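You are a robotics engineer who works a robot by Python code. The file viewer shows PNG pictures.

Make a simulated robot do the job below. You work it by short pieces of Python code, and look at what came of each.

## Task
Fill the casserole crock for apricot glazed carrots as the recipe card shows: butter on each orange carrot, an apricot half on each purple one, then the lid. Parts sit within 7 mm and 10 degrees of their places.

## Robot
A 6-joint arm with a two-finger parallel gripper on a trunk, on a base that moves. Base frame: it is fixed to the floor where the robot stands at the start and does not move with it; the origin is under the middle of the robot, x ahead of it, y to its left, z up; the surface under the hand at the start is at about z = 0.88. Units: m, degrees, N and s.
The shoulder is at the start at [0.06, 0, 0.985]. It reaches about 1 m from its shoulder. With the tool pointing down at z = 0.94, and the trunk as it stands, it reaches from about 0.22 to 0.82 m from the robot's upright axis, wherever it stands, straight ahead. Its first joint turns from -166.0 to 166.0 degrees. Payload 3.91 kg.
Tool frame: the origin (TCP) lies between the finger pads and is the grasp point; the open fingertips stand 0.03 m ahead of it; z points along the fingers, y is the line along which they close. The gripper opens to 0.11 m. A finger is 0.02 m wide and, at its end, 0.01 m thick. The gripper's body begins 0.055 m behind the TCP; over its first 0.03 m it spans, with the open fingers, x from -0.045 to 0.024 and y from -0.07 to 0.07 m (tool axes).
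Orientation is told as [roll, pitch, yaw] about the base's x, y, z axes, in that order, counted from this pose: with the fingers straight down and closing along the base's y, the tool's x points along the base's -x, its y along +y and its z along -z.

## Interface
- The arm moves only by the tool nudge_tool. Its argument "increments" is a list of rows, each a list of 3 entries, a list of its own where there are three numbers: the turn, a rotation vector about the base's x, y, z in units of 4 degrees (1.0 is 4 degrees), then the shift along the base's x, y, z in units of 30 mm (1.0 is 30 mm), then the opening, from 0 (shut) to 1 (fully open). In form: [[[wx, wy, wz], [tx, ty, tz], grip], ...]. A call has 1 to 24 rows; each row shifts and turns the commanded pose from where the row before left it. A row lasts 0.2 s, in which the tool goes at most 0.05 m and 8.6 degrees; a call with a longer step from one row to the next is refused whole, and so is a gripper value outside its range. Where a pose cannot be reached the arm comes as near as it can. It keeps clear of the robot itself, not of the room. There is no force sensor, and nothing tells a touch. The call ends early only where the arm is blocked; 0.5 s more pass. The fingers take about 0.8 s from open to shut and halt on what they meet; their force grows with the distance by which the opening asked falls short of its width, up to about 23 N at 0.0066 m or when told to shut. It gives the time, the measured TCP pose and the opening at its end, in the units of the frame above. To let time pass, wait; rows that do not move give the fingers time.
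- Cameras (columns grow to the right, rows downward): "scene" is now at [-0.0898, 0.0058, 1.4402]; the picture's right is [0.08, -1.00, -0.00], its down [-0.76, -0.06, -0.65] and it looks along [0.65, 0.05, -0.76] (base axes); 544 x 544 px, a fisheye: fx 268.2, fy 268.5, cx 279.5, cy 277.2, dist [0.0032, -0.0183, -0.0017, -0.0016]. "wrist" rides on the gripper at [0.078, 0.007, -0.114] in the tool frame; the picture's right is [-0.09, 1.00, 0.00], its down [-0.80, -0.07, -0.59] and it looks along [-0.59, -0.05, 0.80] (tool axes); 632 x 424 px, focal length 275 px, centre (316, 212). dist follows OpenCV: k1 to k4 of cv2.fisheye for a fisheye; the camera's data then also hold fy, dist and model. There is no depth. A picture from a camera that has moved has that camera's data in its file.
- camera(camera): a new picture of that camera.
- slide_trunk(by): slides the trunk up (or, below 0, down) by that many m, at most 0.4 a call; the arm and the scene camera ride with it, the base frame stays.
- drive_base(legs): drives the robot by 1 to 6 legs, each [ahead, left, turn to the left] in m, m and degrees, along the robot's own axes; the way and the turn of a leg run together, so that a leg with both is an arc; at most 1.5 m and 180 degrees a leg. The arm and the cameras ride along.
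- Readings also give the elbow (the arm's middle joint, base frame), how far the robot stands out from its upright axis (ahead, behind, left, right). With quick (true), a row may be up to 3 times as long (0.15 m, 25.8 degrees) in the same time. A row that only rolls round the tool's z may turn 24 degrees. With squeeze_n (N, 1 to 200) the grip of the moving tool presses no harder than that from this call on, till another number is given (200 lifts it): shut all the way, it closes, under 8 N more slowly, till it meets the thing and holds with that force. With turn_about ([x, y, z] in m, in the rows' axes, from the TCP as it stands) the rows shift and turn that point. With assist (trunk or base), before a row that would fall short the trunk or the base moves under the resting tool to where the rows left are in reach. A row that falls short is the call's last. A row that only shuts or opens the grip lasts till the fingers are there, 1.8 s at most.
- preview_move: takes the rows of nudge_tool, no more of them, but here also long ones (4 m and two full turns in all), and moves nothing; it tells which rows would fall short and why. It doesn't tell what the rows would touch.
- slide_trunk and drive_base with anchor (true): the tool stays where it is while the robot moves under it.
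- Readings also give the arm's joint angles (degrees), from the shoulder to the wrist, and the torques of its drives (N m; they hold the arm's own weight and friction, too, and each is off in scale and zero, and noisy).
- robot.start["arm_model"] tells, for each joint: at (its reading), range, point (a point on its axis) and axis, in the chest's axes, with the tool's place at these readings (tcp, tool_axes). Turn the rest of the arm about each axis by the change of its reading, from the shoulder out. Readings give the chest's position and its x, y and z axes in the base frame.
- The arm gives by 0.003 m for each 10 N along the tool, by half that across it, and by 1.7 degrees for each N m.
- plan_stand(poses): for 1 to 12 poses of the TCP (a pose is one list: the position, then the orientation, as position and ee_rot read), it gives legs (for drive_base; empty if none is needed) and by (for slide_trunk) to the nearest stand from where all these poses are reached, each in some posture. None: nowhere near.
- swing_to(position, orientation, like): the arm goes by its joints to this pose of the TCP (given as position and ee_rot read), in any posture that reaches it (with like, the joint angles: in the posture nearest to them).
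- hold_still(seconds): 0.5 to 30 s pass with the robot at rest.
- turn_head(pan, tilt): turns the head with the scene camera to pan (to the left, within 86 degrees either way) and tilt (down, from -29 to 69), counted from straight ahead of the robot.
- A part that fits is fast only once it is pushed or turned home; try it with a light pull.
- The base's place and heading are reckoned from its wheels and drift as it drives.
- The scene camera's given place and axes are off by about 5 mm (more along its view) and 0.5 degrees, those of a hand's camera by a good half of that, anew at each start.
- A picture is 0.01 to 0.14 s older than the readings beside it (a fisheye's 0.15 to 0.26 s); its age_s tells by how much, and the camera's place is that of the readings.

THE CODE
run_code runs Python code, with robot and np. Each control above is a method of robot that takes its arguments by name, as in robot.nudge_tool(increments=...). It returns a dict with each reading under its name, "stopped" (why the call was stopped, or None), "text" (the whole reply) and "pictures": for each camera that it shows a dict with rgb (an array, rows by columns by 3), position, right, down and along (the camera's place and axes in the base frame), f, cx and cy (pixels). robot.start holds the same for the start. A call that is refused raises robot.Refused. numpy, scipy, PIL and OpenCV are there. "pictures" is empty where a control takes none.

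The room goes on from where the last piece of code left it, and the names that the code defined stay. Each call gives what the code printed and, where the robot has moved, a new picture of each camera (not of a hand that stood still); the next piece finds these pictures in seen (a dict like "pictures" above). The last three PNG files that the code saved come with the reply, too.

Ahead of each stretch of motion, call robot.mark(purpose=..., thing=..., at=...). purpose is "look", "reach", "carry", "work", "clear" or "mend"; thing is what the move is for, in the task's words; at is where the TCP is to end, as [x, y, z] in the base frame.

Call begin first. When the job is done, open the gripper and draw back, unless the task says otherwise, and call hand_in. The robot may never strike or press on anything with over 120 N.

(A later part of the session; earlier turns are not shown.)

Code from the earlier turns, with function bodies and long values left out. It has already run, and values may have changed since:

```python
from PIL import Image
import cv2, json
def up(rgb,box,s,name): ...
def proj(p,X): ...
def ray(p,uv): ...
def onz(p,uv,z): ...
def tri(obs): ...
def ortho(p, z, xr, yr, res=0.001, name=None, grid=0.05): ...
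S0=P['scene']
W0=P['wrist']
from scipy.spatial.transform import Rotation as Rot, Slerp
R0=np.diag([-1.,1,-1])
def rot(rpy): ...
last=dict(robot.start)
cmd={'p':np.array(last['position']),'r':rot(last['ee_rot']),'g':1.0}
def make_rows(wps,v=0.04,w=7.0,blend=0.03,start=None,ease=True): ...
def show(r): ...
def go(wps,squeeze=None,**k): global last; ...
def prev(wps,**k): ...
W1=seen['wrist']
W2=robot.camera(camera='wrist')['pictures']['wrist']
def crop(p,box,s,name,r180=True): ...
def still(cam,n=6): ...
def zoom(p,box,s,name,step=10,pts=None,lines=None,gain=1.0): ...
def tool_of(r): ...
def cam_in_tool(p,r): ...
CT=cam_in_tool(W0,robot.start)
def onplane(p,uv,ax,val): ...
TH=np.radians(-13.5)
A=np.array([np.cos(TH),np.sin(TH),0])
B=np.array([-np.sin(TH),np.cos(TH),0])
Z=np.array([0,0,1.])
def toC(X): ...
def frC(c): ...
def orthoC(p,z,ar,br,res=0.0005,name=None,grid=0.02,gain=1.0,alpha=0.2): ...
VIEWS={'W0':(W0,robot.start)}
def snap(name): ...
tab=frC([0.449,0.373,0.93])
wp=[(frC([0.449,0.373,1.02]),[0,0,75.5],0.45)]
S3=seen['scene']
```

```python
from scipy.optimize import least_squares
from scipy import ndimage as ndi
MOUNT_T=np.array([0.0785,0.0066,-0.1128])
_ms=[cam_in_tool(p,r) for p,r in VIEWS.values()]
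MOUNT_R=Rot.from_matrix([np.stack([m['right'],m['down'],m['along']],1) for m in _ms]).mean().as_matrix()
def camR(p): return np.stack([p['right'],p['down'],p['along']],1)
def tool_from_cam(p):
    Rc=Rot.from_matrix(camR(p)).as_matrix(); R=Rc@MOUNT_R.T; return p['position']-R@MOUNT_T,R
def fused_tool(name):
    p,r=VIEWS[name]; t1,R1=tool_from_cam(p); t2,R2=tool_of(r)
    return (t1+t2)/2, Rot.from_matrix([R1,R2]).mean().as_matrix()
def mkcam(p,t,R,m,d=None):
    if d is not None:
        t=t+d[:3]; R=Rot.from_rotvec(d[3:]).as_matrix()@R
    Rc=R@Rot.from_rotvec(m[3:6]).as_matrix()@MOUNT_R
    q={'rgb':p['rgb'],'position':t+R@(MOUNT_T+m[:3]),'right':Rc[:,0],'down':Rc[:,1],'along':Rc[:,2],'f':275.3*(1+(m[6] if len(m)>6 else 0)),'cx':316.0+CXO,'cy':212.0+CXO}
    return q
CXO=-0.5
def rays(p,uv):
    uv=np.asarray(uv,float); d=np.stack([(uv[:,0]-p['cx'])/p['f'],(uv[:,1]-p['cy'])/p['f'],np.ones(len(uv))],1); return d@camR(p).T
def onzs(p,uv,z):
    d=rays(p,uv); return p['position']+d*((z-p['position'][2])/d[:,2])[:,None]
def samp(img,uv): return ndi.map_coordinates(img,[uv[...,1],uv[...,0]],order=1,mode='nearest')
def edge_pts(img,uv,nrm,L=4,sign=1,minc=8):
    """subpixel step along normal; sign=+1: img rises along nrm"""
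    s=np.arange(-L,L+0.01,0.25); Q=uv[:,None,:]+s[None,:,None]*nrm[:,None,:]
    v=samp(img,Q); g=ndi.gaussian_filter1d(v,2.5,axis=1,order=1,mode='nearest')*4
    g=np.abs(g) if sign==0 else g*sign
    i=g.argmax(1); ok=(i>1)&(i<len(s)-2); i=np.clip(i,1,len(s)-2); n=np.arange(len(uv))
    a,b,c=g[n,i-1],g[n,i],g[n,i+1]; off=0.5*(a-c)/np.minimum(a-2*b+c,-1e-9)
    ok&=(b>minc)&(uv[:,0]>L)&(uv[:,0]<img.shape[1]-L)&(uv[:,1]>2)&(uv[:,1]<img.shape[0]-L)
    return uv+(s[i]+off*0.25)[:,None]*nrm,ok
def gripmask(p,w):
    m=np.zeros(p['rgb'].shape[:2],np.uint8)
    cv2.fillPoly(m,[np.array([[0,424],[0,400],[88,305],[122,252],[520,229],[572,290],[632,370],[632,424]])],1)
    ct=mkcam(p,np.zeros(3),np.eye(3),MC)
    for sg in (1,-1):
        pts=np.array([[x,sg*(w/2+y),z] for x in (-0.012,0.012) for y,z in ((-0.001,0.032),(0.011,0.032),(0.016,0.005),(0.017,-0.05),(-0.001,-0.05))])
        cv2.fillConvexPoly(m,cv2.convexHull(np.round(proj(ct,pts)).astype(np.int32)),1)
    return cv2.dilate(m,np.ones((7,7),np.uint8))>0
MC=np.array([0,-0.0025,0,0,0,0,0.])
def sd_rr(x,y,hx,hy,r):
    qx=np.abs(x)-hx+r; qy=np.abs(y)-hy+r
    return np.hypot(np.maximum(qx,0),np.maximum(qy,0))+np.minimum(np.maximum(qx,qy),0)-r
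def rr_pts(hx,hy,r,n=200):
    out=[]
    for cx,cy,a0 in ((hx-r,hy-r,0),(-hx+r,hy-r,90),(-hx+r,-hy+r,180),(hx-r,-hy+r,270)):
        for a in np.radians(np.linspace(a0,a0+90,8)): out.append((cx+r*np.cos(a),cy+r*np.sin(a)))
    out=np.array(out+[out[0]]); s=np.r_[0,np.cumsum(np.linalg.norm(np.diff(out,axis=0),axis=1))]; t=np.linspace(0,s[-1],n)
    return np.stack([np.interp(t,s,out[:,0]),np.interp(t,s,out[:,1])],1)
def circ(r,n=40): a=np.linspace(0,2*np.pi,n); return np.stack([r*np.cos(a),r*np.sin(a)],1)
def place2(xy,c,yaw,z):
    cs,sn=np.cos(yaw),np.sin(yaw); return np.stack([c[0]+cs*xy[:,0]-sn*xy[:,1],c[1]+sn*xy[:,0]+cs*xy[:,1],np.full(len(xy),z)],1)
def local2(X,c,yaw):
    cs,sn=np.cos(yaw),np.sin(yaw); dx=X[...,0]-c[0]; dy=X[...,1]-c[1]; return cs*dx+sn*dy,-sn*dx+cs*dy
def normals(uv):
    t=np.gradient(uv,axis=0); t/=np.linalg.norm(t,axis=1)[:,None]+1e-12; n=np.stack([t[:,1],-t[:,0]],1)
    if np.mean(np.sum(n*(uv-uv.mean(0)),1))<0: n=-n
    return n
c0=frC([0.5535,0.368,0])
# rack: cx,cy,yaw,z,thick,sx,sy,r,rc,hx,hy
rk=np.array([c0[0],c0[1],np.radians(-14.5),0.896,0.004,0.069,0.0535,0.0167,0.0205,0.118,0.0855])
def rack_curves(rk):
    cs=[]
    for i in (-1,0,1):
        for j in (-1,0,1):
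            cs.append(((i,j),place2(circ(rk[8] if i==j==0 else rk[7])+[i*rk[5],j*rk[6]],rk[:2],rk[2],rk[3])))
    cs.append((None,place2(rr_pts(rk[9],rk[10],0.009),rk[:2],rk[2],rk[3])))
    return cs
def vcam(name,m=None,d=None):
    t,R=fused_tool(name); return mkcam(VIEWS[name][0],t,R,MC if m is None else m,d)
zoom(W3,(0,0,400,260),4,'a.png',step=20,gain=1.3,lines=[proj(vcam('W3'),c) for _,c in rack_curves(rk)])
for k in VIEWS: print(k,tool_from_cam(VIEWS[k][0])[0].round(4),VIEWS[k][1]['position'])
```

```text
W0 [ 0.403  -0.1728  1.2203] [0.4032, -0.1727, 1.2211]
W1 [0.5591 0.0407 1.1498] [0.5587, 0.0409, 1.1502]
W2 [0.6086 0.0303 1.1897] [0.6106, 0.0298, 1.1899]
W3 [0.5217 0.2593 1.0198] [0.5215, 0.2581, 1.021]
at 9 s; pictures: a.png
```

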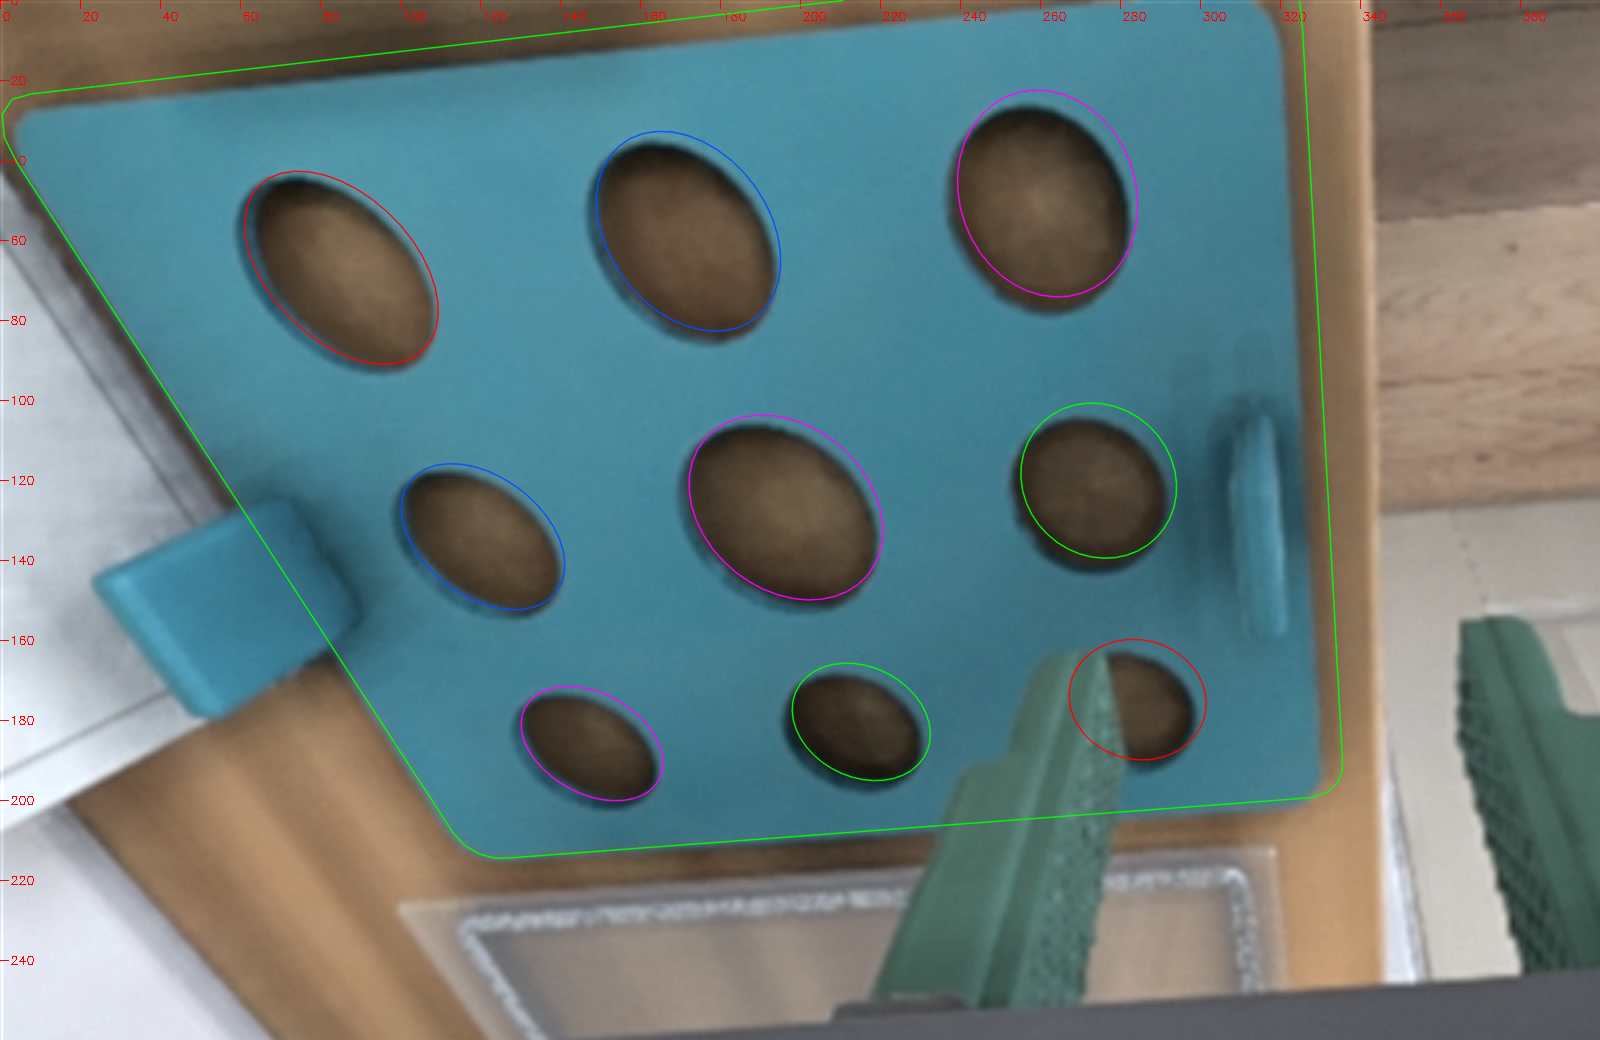

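```python
def teal(p):
    f=p['rgb'].astype(float); return (f[...,1]+f[...,2])/2-f[...,0]
def rack_obs(name,rk,L=5,cam=None):
    p,r=VIEWS[name]; cam=cam or vcam(name); T=teal(p); gm=gripmask(p,r.get('gripper_width',0.11)); obs=[]
    f=p['rgb'].astype(float); bright=f.min(2)
    for key,c in rack_curves(rk):
        uv=proj(cam,c); n=normals(uv); q,ok=edge_pts(T,uv,n,L,1 if key else -1,4)
        ii=np.clip(np.round(q).astype(int),0,[631,423]); ok&=~gm[ii[:,1],ii[:,0]]
        out=q+n*3*(-1 if key else 1); ok&=samp(T,out)<-3; ok&=samp(bright,out)<110
        ok&=samp(T,q+n*3*(1 if key else -1))>20
        obs.append((key,q[ok]))
    return obs
def rack_res(cam,rk,obs):
    out=[]
    for key,q in obs:
        if len(q)==0: continue
        ds=[]
        for z in (rk[3],rk[3]-rk[4]):
            X=onzs(cam,q,z); x,y=local2(X,rk[:2],rk[2])
            if key: ds.append(np.hypot(x-key[0]*rk[5],y-key[1]*rk[6])-(rk[8] if key==(0,0) else rk[7]))
            else: ds.append(sd_rr(x,y,rk[9],rk[10],0.009))
        d=np.maximum(*ds) if key else np.minimum(*ds)
        out.append(d*cam['f']/np.linalg.norm(X-cam['position'],axis=1))
    return np.concatenate(out)
FING=[((420,151),1,0.055,1),((416,181),1,0.055,-1),((223,167.5),-1,0.055,1),((232,195),-1,0.055,-1)]
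def finger_res(m,fx,fz):
    ct=mkcam(W0,np.zeros(3),np.eye(3),m); out=[]
    for uv,sg,hw,sx in FING:
        out+=list(proj(ct,[sx*fx,sg*hw,fz])-uv)
    for uv,sg,sx in [((484,236),1,1),((449,238),1,-1),((171,258),-1,1),((206,255),-1,-1)]:
        a=proj(ct,[sx*fx,sg*0.055,0]); b=proj(ct,[sx*fx,sg*0.055,-0.04]); t=(b-a)/np.linalg.norm(b-a); out.append((uv-a)@[t[1],-t[0]])
    return np.array(out)
def BA(names,rk,m,L,usef=True):
    OB={n:rack_obs(n,rk,L,vcam(n,m,DV.get(n))) for n in names}
    def res(x):
        rk=x[:11]; m=x[11:18]; out=[m[:3]/0.003,m[3:6]/np.radians(0.35),m[6:]/0.003]
        if usef: out+=[finger_res(m,x[18],x[19])/0.8]
        out+=[[(x[18]-0.0097)/0.0005,(x[19]-0.03)/0.0005]]
        for i,n in enumerate(names):
            d=x[20+6*i:26+6*i]; out+=[d[:3]/0.0005,d[3:]/np.radians(0.08)]
            rr=rack_res(vcam(n,m,d),rk,OB[n]); out.append(np.sign(rr)*np.sqrt(2*(np.sqrt(1+(rr/0.5)**2)-1))*0.5/1.2)
        return np.concatenate(out)
    x0=np.r_[rk,m,0.0097,0.03,np.zeros(6*len(names))]
    s=least_squares(res,x0,x_scale=1e-3); x=s.x; sd=np.sqrt(np.diag(np.linalg.inv(s.jac.T@s.jac)))
    for i,n in enumerate(names):
        DV[n]=x[20+6*i:26+6*i]; rr=rack_res(vcam(n,x[11:18],DV[n]),x[:11],OB[n]); print(n,len(rr),np.median(np.abs(rr)).round(2),(DV[n][:3]*1000).round(1),np.degrees(DV[n][3:]).round(2))
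    print('rack',(x[:11]*1000).round(1),np.degrees(x[2]),'sd',(sd[:11]*1000).round(1)); print('mount',(x[11:14]*1000).round(1),np.degrees(x[14:17]).round(2),x[17],'sd',(sd[11:14]*1000).round(1),np.degrees(sd[14:17]).round(2),x[18:20],finger_res(x[11:18],x[18],x[19]).round(1))
    return x[:11],x[11:18]
DV={}
rk1,m1=BA(['W0','W1','W3'],rk,MC,6)
rk1,m1=BA(['W0','W1','W3'],rk1,m1,3)
rk2,m2=BA(['W0','W1','W3'],rk1,m1,3,False)
rk1,m1=BA(['W0','W1','W3'],rk1,m1,3)
zoom(W3,(0,0,400,260),4,'a.png',step=20,gain=1.3,lines=[proj(vcam('W3',m1,DV['W3']),c) for _,c in rack_curves(rk1)])
```

```text
W0 368 0.16 [ 0.1 -0.1  0.2] [ 0.03 -0.05 -0.04]
W1 163 0.18 [-0.4  0.4 -0.2] [0.03 0.05 0.05]
W3 475 0.16 [ 0.3 -0.4  0.1] [-0.01 -0.09 -0.  ]
rack [ 630.8  231.1 -266.5  890.4    4.1   70.    55.    17.3   21.5  118.4
   86.2] -15.271178762860957 sd [0.9 0.7 2.3 1.3 0.4 0.3 0.3 0.1 0.2 0.5 0.4]
mount [-1.6 -2.9  2.1] [-0.03  0.04  0.18] -0.005100604232709514 sd [0.4 0.3 0.7] [0.08 0.1  0.11] [0.00956291 0.02967419] [ 0.1 -0.3 -0.3 -0.   0.6 -0.2  0.7  0.3  0.8  0.   0.1 -0.2]
W0 374 0.12 [ 0.1 -0.1  0.1] [ 0.02 -0.06 -0.04]
W1 163 0.15 [-0.4  0.4 -0.3] [0.02 0.06 0.05]
W3 486 0.11 [ 0.3 -0.3  0.2] [-0.   -0.06 -0.01]
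rack [ 631.   231.3 -266.7  889.8    3.4   70.2   55.2   17.4   21.5  118.4
   86.3] -15.278282142212932 sd [0.9 0.7 2.3 1.3 0.3 0.3 0.3 0.1 0.2 0.5 0.4]
mount [-1.6 -2.9  2. ] [-0.06  0.05  0.16] -0.004228990038541361 sd [0.4 0.3 0.7] [0.08 0.1  0.11] [0.00956382 0.02968082] [ 0.1 -0.3 -0.3 -0.   0.6 -0.2  0.7  0.3  0.7  0.   0.  -0.2]
W0 374 0.13 [0.1 0.  0.1] [ 0.02 -0.02 -0.03]
W1 163 0.11 [-0.1 -0.  -0.1] [-0.    0.01  0.  ]
W3 482 0.11 [ 0. -0. -0.] [-0.01 -0.02  0.02]
rack [ 628.   230.5 -264.8  895.3    3.3   69.7   54.8   17.2   21.3  117.4
   85.7] -15.173664331551949 sd [2.1 1.2 3.5 3.3 0.3 0.4 0.4 0.1 0.2 0.7 0.6]
mount [ 1.1 -1.4 -1.9] [ 0.02 -0.15  0.09] -0.0007729977650217899 sd [1.3 1.5 2.4] [0.1  0.13 0.18] [0.0097 0.03  ] [-5.2 -0.1 -5.1 -0.2  0.9 -0.8  0.8 -0.6  8.8  6.  -0.4 -0. ]
W0 372 0.12 [ 0.1 -0.1  0.1] [ 0.02 -0.05 -0.04]
W1 164 0.2 [-0.4  0.4 -0.3] [0.02 0.06 0.05]
W3 454 0.12 [ 0.3 -0.3  0.1] [-0.   -0.06 -0.01]
rack [ 631.   231.4 -266.7  889.7    3.4   70.2   55.2   17.4   21.6  118.4
   86.3] -15.280733241521048 sd [0.9 0.7 2.3 1.3 0.4 0.3 0.3 0.1 0.2 0.5 0.4]
mount [-1.6 -2.9  2. ] [-0.06  0.05  0.16] -0.0039877375360210625 sd [0.4 0.3 0.7] [0.08 0.1  0.11] [0.00956397 0.02969523] [ 0.1 -0.3 -0.3 -0.   0.6 -0.2  0.7  0.4  0.7  0.   0.  -0.2]
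at 9 s; pictures: a.png
```

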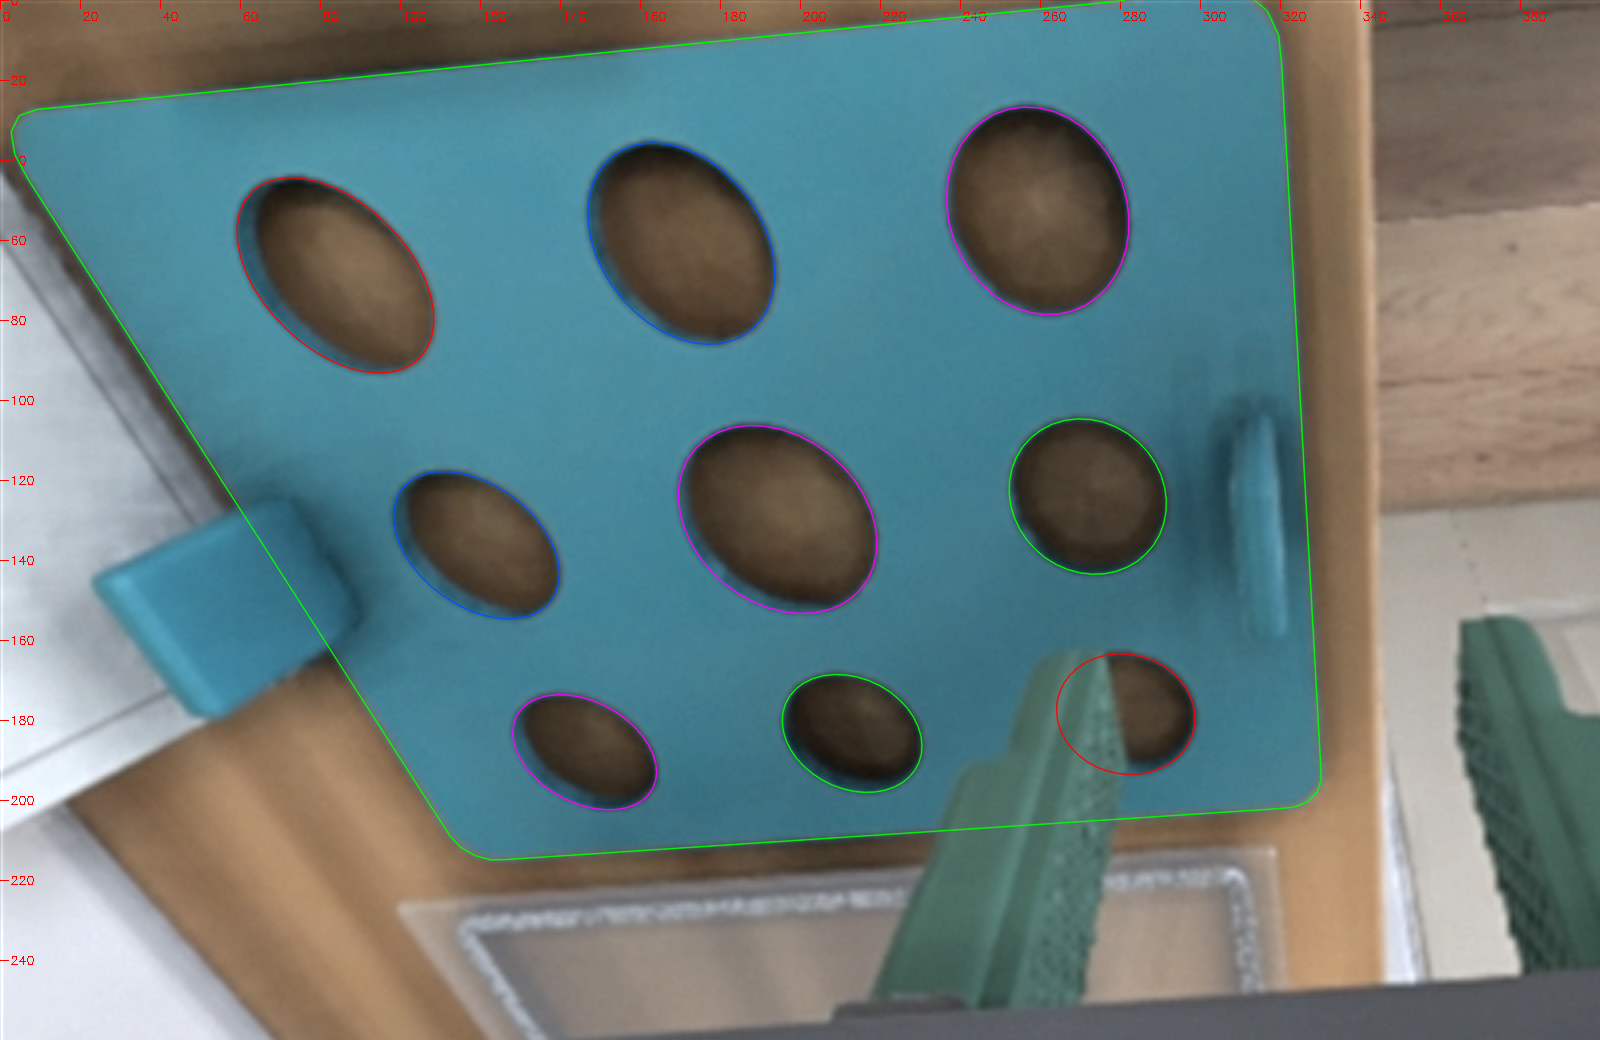

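```python
MC=m1.copy(); rk=rk1.copy()
def V(n): return vcam(n,MC,DV.get(n))
def rackloc(X): x,y=local2(np.asarray(X),rk[:2],rk[2]); return np.round([x,y,X[2]],4)
for a,b in [((466,88.5),(23.5,145)),((492.5,86.5),(48,179.5)),((459,61),(74.5,126)),((483,60),(90,153))]:
    X,e=tri([(V('W1'),a),(V('W3'),b)]); print(rackloc(X),e)
for a,b in [((600,139),(315.5,123)),((618,141.5),(317,158))]:
    X,e=tri([(V('W0'),a),(V('W3'),b)]); print(rackloc(X),e)
def box_lines(c,yaw,off,h,z0,z1):
    s=np.array([[1,1],[1,-1],[-1,-1],[-1,1],[1,1]])*h+off
    a=place2(s,c,yaw,z0); b=place2(s,c,yaw,z1)
    return [a,b]+[np.array([a[i],b[i]]) for i in range(4)]
def tabl(rk): return box_lines(rk[:2],rk[2],[0.107,0],[0.003,0.018],rk[3],rk[3]+0.04)+box_lines(rk[:2],rk[2],[-0.107,0],[0.003,0.018],rk[3],rk[3]+0.04)
i1=zoom(W3,(10,95,110,190),7,None,gain=1.4,lines=[proj(V('W3'),l) for l in tabl(rk)])
i2=zoom(W3,(270,85,370,180),7,None,gain=1.4,lines=[proj(V('W3'),l) for l in tabl(rk)])
Image.fromarray(np.hstack([i1,i2])).save('a.png')
i1=zoom(W1,(440,40,510,100),10,None,gain=1.6,lines=[proj(V('W1'),l) for l in tabl(rk)])
i2=zoom(W0,(560,105,630,165),10,None,gain=1.4,lines=[proj(V('W0'),l) for l in tabl(rk)])
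Image.fromarray(np.hstack([i1,i2])).save('b.png')
zoom(W1,(60,0,430,130),4,'c.png',step=20)
```

```text
[ 0.1123 -0.0142  0.9332] [array([0.1, 0.2]), array([ 0.3, -0.2])]
[0.1054 0.0125 0.9404] [array([0. , 0.1]), array([ 0.1, -0.1])]
[ 0.109  -0.0116  0.8854] [array([-0. , -0.2]), array([-0.2,  0.1])]
[0.0985 0.0099 0.8993] [array([-0.2, -0.9]), array([-1.1,  0.8])]
[-0.109  -0.013   0.9319] [array([ 0.7, -0.6]), array([-1.4, -0.2])]
[-0.1094  0.014   0.9342] [array([-0.2,  0.2]), array([0.4, 0.1])]
at 9 s; pictures: a.png, b.png, c.png
```

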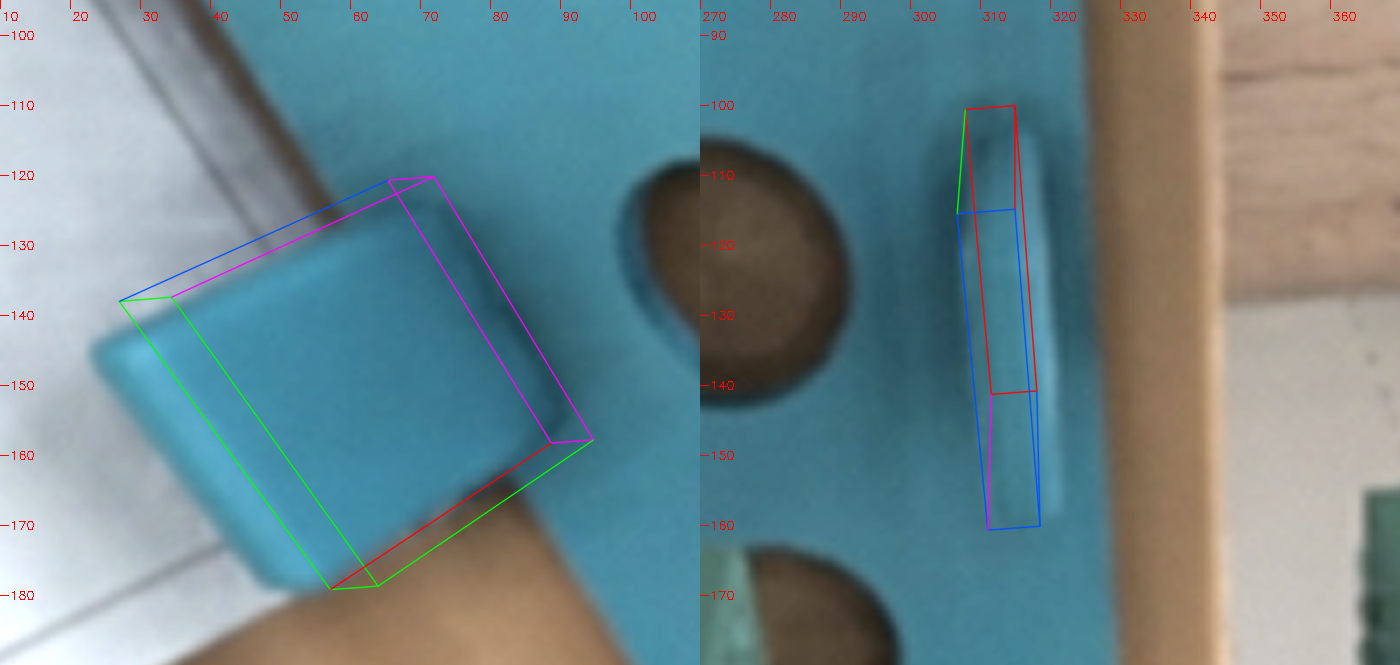

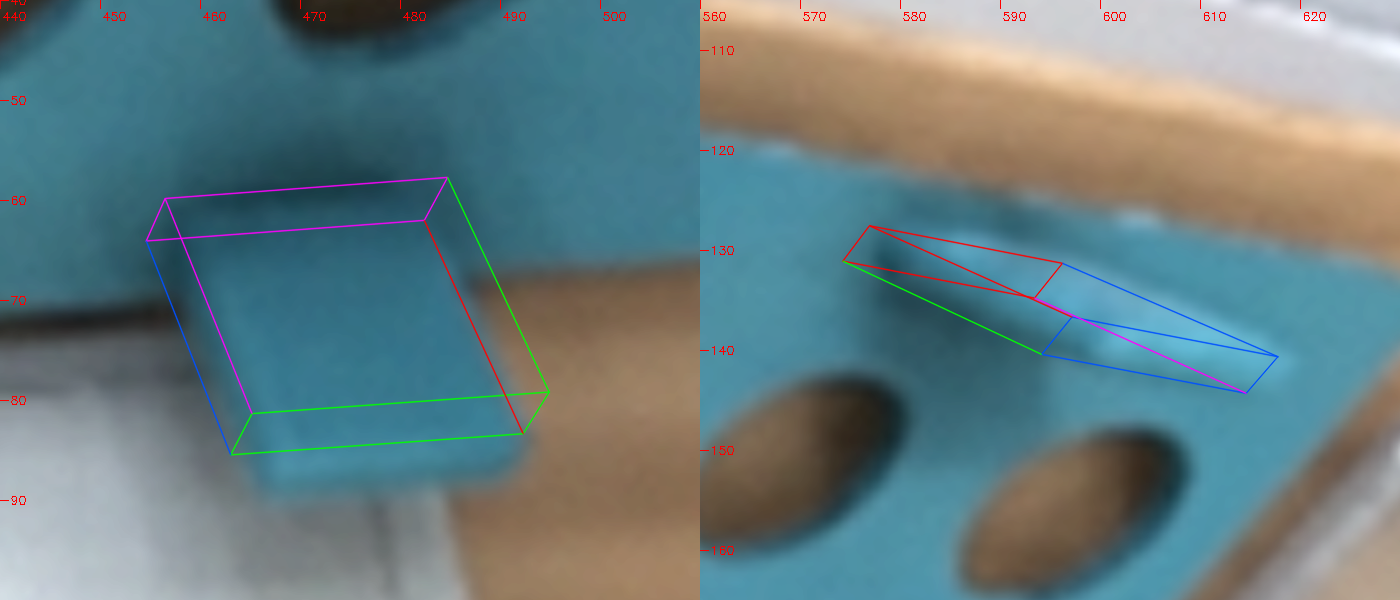

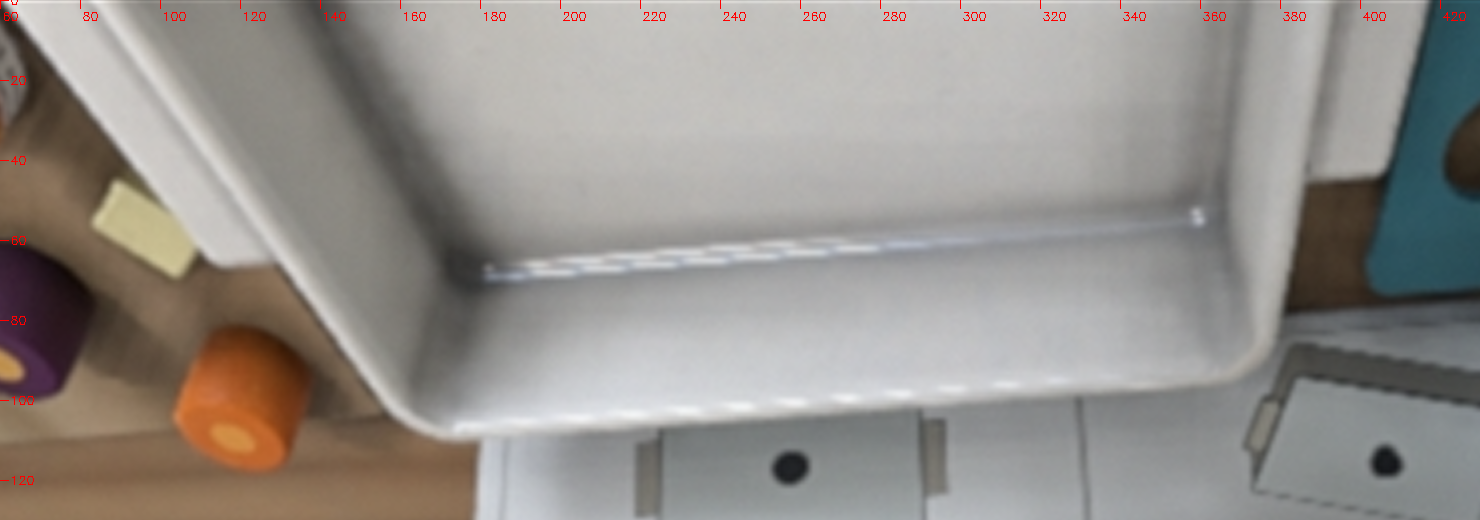

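```python
# crock: cx,cy,yaw(long axis along local y), zrim, hx(short), hy(long), r
c0=frC([0.551,0.116,0]); ck=np.array([c0[0],c0[1],np.radians(-14.6),0.953,0.096,0.129,0.018])
def lum(p): return p['rgb'].astype(float).mean(2)
def warm(p): f=p['rgb'].astype(float); return f[...,2]
def crock_lines(ck,wall=0.006,zb=0.88):
    return [place2(rr_pts(ck[4],ck[5],ck[6]),ck[:2],ck[2],ck[3]),place2(rr_pts(ck[4]-wall,ck[5]-wall,ck[6]-wall),ck[:2],ck[2],ck[3]),place2(rr_pts(ck[4],ck[5],ck[6]),ck[:2],ck[2],zb)]
def pts_on(a,b,n=12): return np.linspace(a,b,n)
def refine(p,a,b,img,sign=0,n=14,L=3):
    uv=pts_on(np.array(a,float),np.array(b,float),n); t=(uv[-1]-uv[0]); t/=np.linalg.norm(t); nr=np.tile([t[1],-t[0]],(n,1))
    q,ok=edge_pts(img,uv,nr,L,sign,2); return q[ok]
E=[('W0','out',refine(W0,(350,219.5),(440,232.5),lum(W0))),
   ('W0','out',refine(W0,(526,150),(514,167),warm(W0))),
   ('W0','out',refine(W0,(358,119),(352,140),lum(W0))),
   ('W0','out',refine(W0,(338,190),(334,207),lum(W0))),
   ('W0','in',refine(W0,(378,114.5),(515,141),lum(W0))),
   ('W0','in',refine(W0,(362.5,123),(338.5,208),lum(W0))),
   ('W1','out',refine(W1,(131,69),(155,100),warm(W1))),
   ('W1','out',refine(W1,(386,47),(381,75),warm(W1))),
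   ('W1','out',refine(W1,(228,106.3),(287,102.5),lum(W1))),
   ('W1','in',refine(W1,(92,3),(155,92),lum(W1))),
   ]
def cres(x,verbose=False):
    out=[]
    for n,k,q in E:
        X=onzs(V(n),q,x[3]); a,b=local2(X,x[:2],x[2]); d=sd_rr(a,b,x[4],x[5],0.018)+(x[6] if k=='in' else 0); out.append(d*1000)
        if verbose: print(n,k,len(q),(d.mean()*1000).round(2),(d.std()*1000).round(2))
    return np.concatenate(out)
s=least_squares(cres,np.r_[ck[:6],0.006],x_scale=1e-3,loss='soft_l1',f_scale=0.4); print(s.x,np.degrees(s.x[2])); cres(s.x,True)
ck[:6]=s.x[:6]; wall=s.x[6]
zoom(W0,(315,85,540,250),6,'a.png',lines=[proj(V('W0'),l) for l in crock_lines(ck,wall)])
zoom(W1,(60,0,430,130),4,'b.png',step=20,lines=[proj(V('W1'),l) for l in crock_lines(ck,wall)])
zoom(S3,(255,185,365,275),10,'c.png',lines=[proj(S3,l) for l in crock_lines(ck,wall)])
```

```text
[ 0.56198258 -0.01824164 -0.26008888  0.95275485  0.09487632  0.12799781
  0.00634555] -14.901995235991238
W0 out 14 -0.19 0.26
W0 out 14 -0.04 0.11
W0 out 14 0.35 0.41
W0 out 14 2.21 2.54
W0 in 14 0.04 0.86
W0 in 14 -0.6 0.29
W1 out 14 -0.47 0.09
W1 out 14 0.04 0.12
W1 out 14 0.33 0.53
W1 in 14 0.94 0.67
at 9 s; pictures: a.png, b.png, c.png
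```

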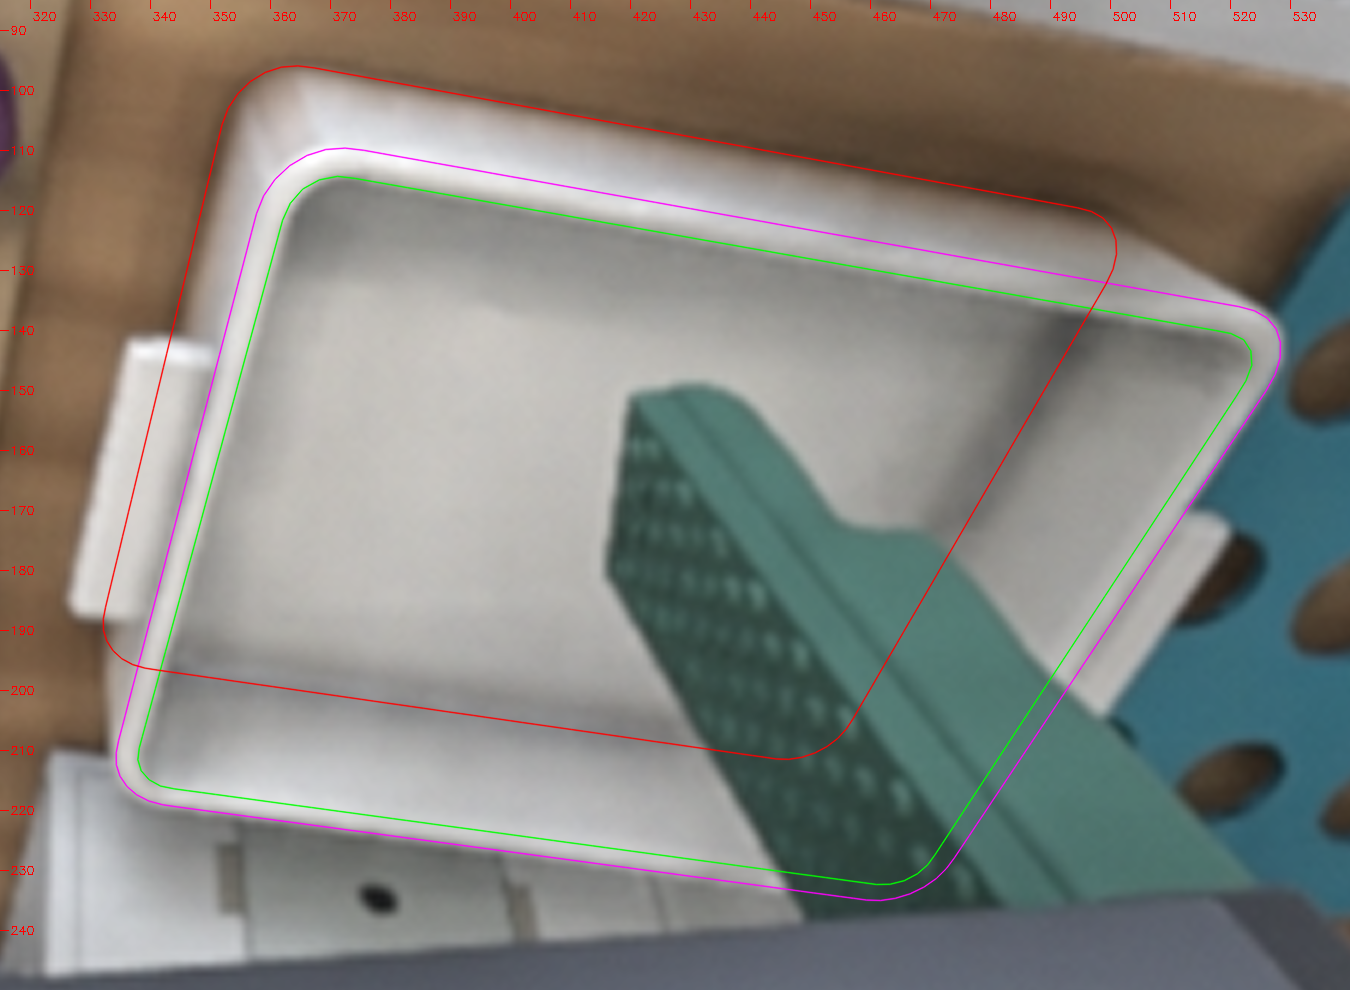

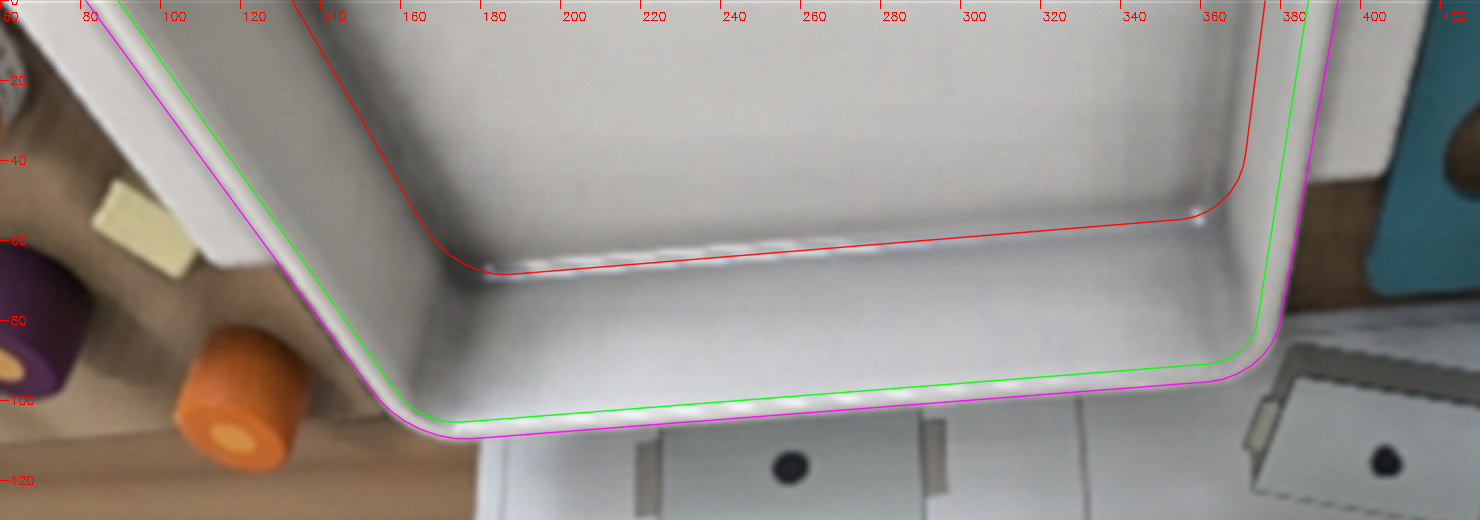

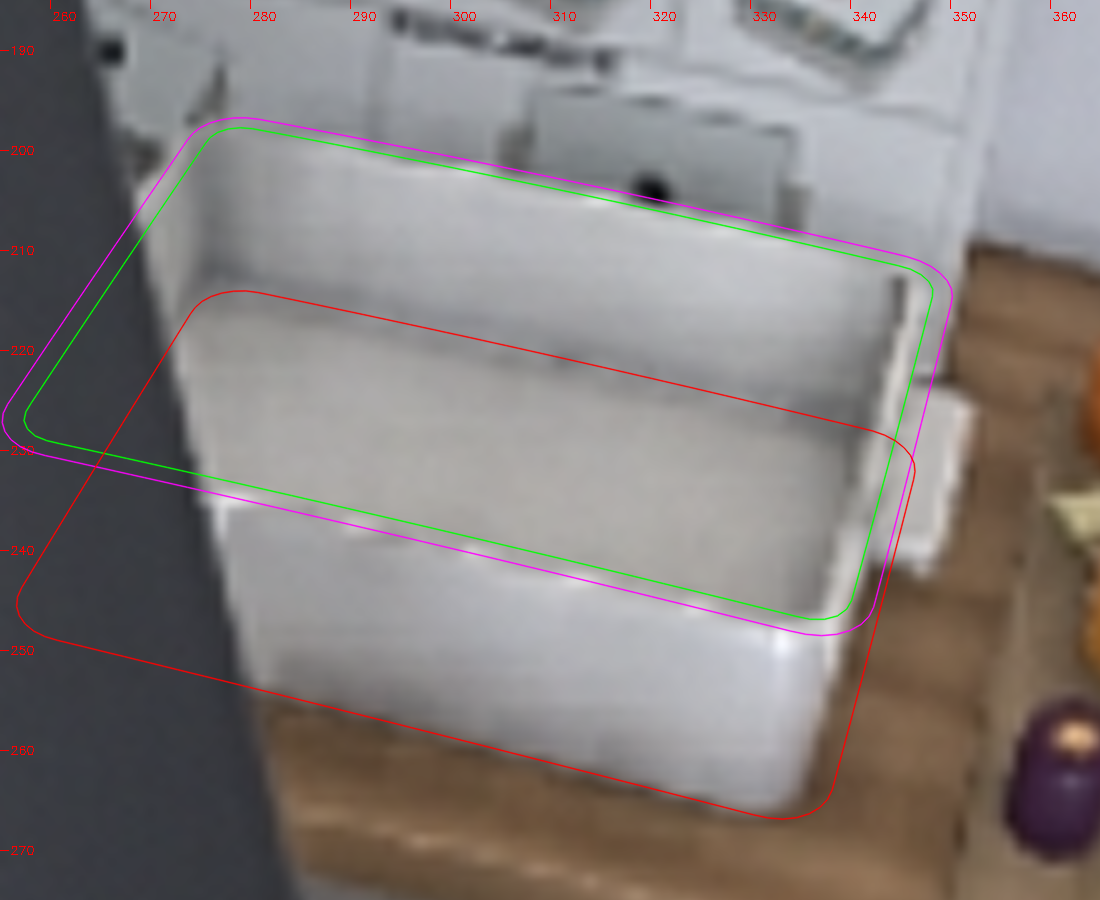

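```python
i1=zoom(W1,(0,110,60,170),10,None,gain=1.3); i2=zoom(W0,(130,180,190,240),10,None)
Image.fromarray(np.hstack([i1,i2])).save('a.png')
for nm,o in [('counter corner',[('W1',(25,152)),('W0',(158.3,224))]),('card br',[('W0',(323,210)),('W1',(180,103))]),('lid far right',[('W1',(528,81.7)),('W3',(99.5,226))]),('card knob',[('W0',(378,234.7)),('W1',(257.5,116.7))])]:
    X,e=tri([(V(n),uv) for n,uv in o]); print(nm,X.round(4),toC(X).round(4),e)
# scene-camera: card corners
print(toC(tri([(V('W2'),(142.5,195)),(S3,(364.5,138.5))])[0]))
print('card left bottom',toC(onz(V('W1'),(478,75),0.88)),toC(onz(V('W1'),(400,77),0.88)))
e0=refine(W0,(530,100.5),(625,119),lum(W0)); e3=refine(W3,(343.5,20),(345,120),warm(W3)-W3['rgb'][...,0].astype(float))
for z in (0.872,0.876,0.88,0.884): print(z,toC(onzs(V('W0'),e0,z))[[0,-1],:2].round(4).tolist(),toC(onzs(V('W3'),e3,z))[[0,-1],:2].round(4).tolist())
```

```text
counter corner [ 0.663  -0.5356  0.8773] [ 0.7697 -0.366   0.8773] [array([-0.3, -0.4]), array([-0. ,  0.3])]
card br [ 0.6514 -0.1833  0.8949] [ 0.6762 -0.0262  0.8949] [array([0.1, 2.7]), array([-1.7, -4. ])]
lid far right [0.8001 0.2898 0.8883] [0.7104 0.4686 0.8883] [array([-0.2, -0.3]), array([-0.3,  0.4])]
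card knob [ 0.6909 -0.0793  0.9273] [0.6903 0.0842 0.9273] [array([0. , 0.1]), array([-0.1, -0.2])]
[ 0.72726874 -0.01692314  1.17778261]
card left bottom [0.69821316 0.39651212 0.88      ] [0.68861371 0.28568258 0.88      ]
0.872 [[0.4223, 0.2694], [0.4295, 0.446]] [[0.4215, 0.3057], [0.4236, 0.3833]]
0.876 [[0.4217, 0.2663], [0.4289, 0.4414]] [[0.4218, 0.3055], [0.4239, 0.3819]]
0.88 [[0.4211, 0.2632], [0.4283, 0.4367]] [[0.4221, 0.3054], [0.4242, 0.3806]]
0.884 [[0.4206, 0.26], [0.4276, 0.4321]] [[0.4224, 0.3052], [0.4245, 0.3792]]
at 9 s; pictures: a.png
```

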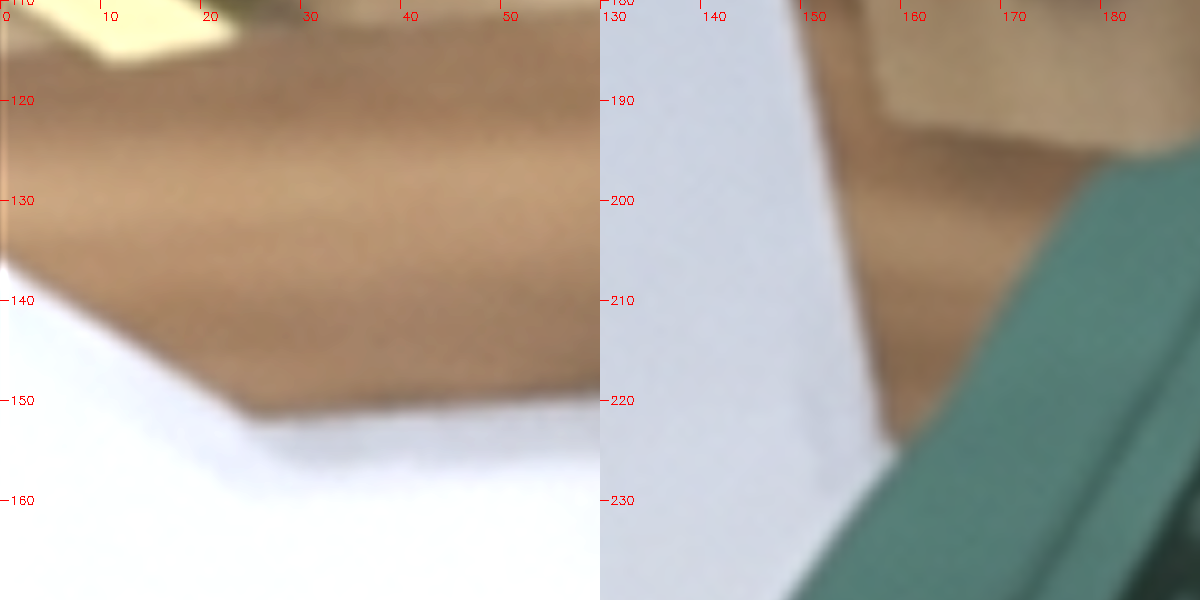

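```python
def actual(name):
    t,R=fused_tool(name); d=DV.get(name)
    if d is not None: t=t+d[:3]; R=Rot.from_rotvec(d[3:]).as_matrix()@R
    return t,R
def rpy_of(R): return Rot.from_matrix(R@R0).as_euler('xyz',degrees=True)
t,R=actual('W3'); OFF=t-cmd['p']; print('offset',OFF,rpy_of(R))
OFF=np.array([-0.0015,0.0006,0.0003])
g=place2(np.array([[-0.0375,0]]),rk[:2],rk[2],rk[3]-0.008+0.03)[0]; yw=np.degrees(rk[2])+90; print(g,yw)
robot.mark(purpose='reach',thing='rack (through two holes)',at=g.tolist())
r=go([(g-OFF+[0,0,0.062],[0,0,yw],0.056/0.11,0.03),(g-OFF+[0,0,0.015],None,None,0.02),(g-OFF,None,None,0.008)])
snap('W4')
zoom(W4,(100,0,560,280),3,'a.png',step=20,gain=1.2,lines=[proj(V('W4'),c) for _,c in rack_curves(rk)])
```

```text
offset [-0.00179809  0.00051981  0.00054992] [ 6.59418944e-02 -8.33245401e-02  7.54535035e+01]
[0.5948576 0.2412477 0.9117166] 74.71926675847895
t 11.4 pos [0.5944, 0.2414, 0.911] rot [-0.1, 0.0, 74.7] w 0.056 stop None J [-30.7, 46.4, 0.0, 69.2, -0.2, 64.3, -43.9]
at 11 s; pictures: scene, wrist, a.png
```

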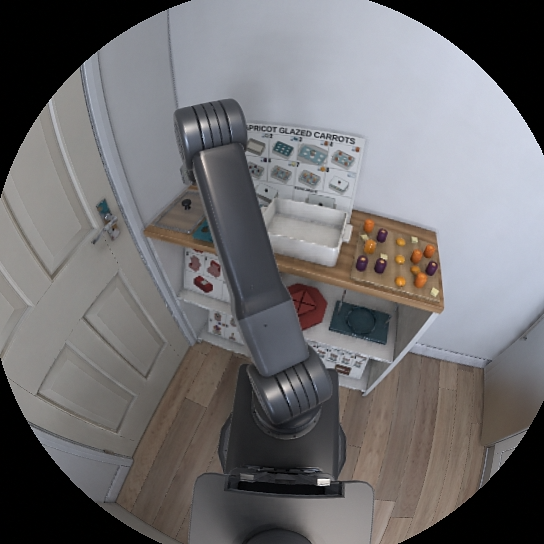

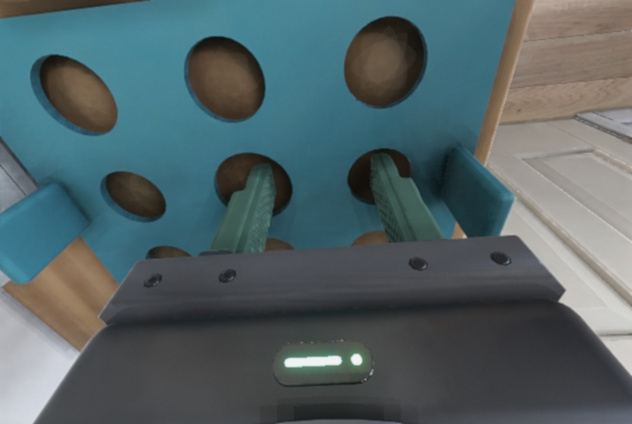

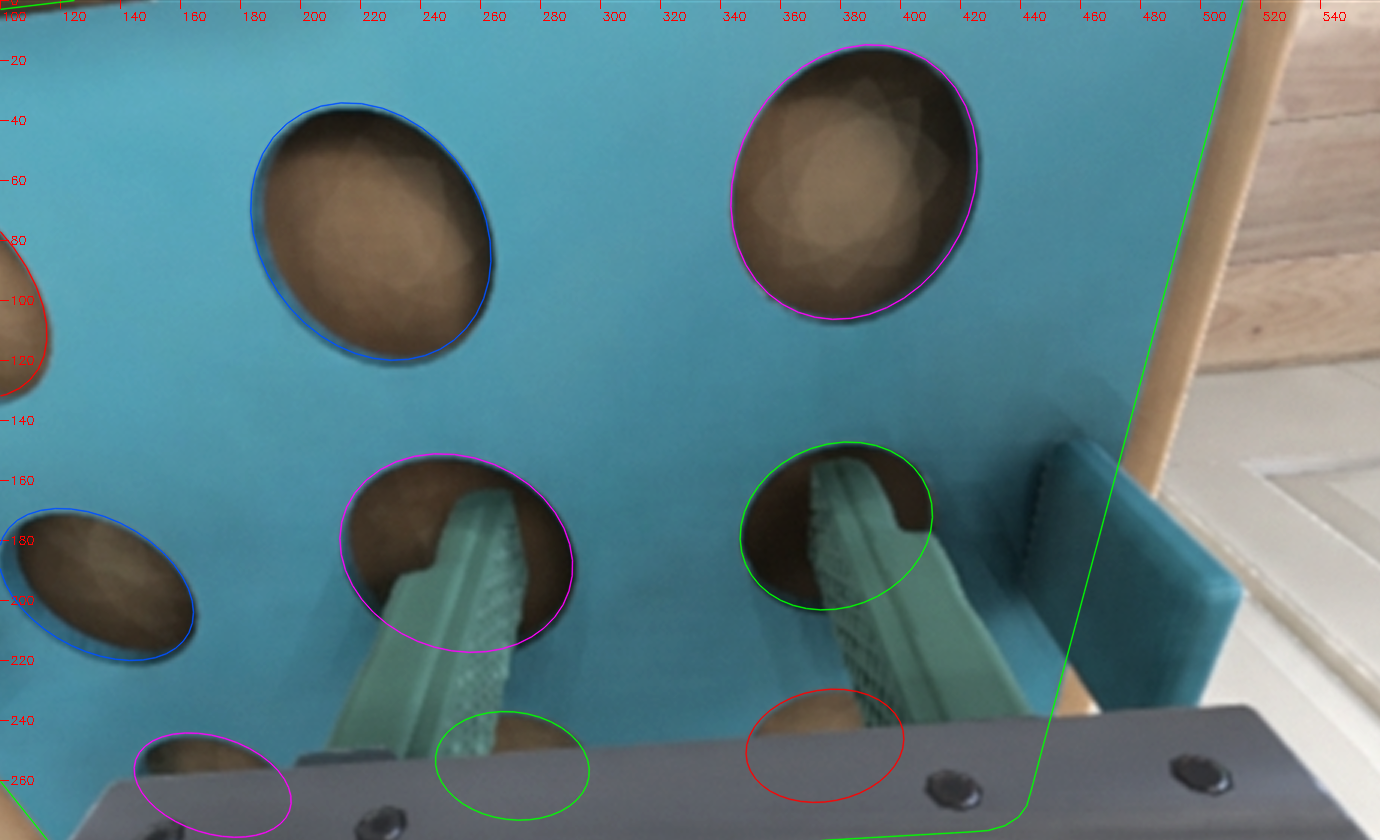

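```python
rk,MC=BA(['W0','W1','W3','W4'],rk,MC,3)
def grip(gv,squeeze=None,extra=0):
    global last
    kw={} if squeeze is None else {'squeeze_n':squeeze}
    last=robot.nudge_tool(increments=[[[0,0,0],[0,0,0],gv]]*(1+extra),**kw); cmd['g']=gv; show(last); return last
grip(0.0)
if 0.028<last['gripper_width']<0.042:
    robot.mark(purpose='carry',thing='rack',at=[0.572,0.018,0.918])
    p0=cmd['p'].copy()
    go([(p0+[0,0,0.015],None,None,0.012),(p0+[0,0,0.085]-0.015*A,None,None,0.025)])
snap('W5')
```

```text
W0 351 0.12 [ 0.1 -0.1  0.1] [ 0.01 -0.05 -0.03]
W1 163 0.17 [-0.4  0.5 -0.2] [0.03 0.06 0.06]
W3 482 0.13 [ 0.2 -0.1  0.3] [-0.   -0.07  0.03]
W4 184 0.14 [ 0.1 -0.3 -0.2] [ 0.01  0.   -0.05]
rack [ 630.9  231.7 -265.7  890.     3.5   70.2   55.2   17.5   21.6  118.4
   86.3] -15.222325357381544 sd [0.5 0.5 2.1 1.  0.3 0.2 0.2 0.1 0.2 0.4 0.3]
mount [-1.5 -3.   2. ] [-0.09  0.03  0.15] -0.004322684954835977 sd [0.3 0.3 0.7] [0.07 0.09 0.11] [0.00957261 0.02966975] [ 0.  -0.3 -0.4 -0.   0.6 -0.3  0.6  0.4  0.7  0.1 -0.1 -0.2]
t 12.4 pos [0.5944, 0.2415, 0.9112] rot [0.1, -0.2, 74.5] w 0.0334 stop None J [-30.6, 46.4, 0.0, 69.1, 0.2, 64.3, -44.0]
t 14.0 pos [0.5801, 0.2452, 0.996] rot [0.2, -0.1, 74.6] w 0.0332 stop None J [-31.6, 39.6, 0.0, 66.0, 0.3, 74.4, -43.0]
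at 14 s; pictures: scene, wrist
```

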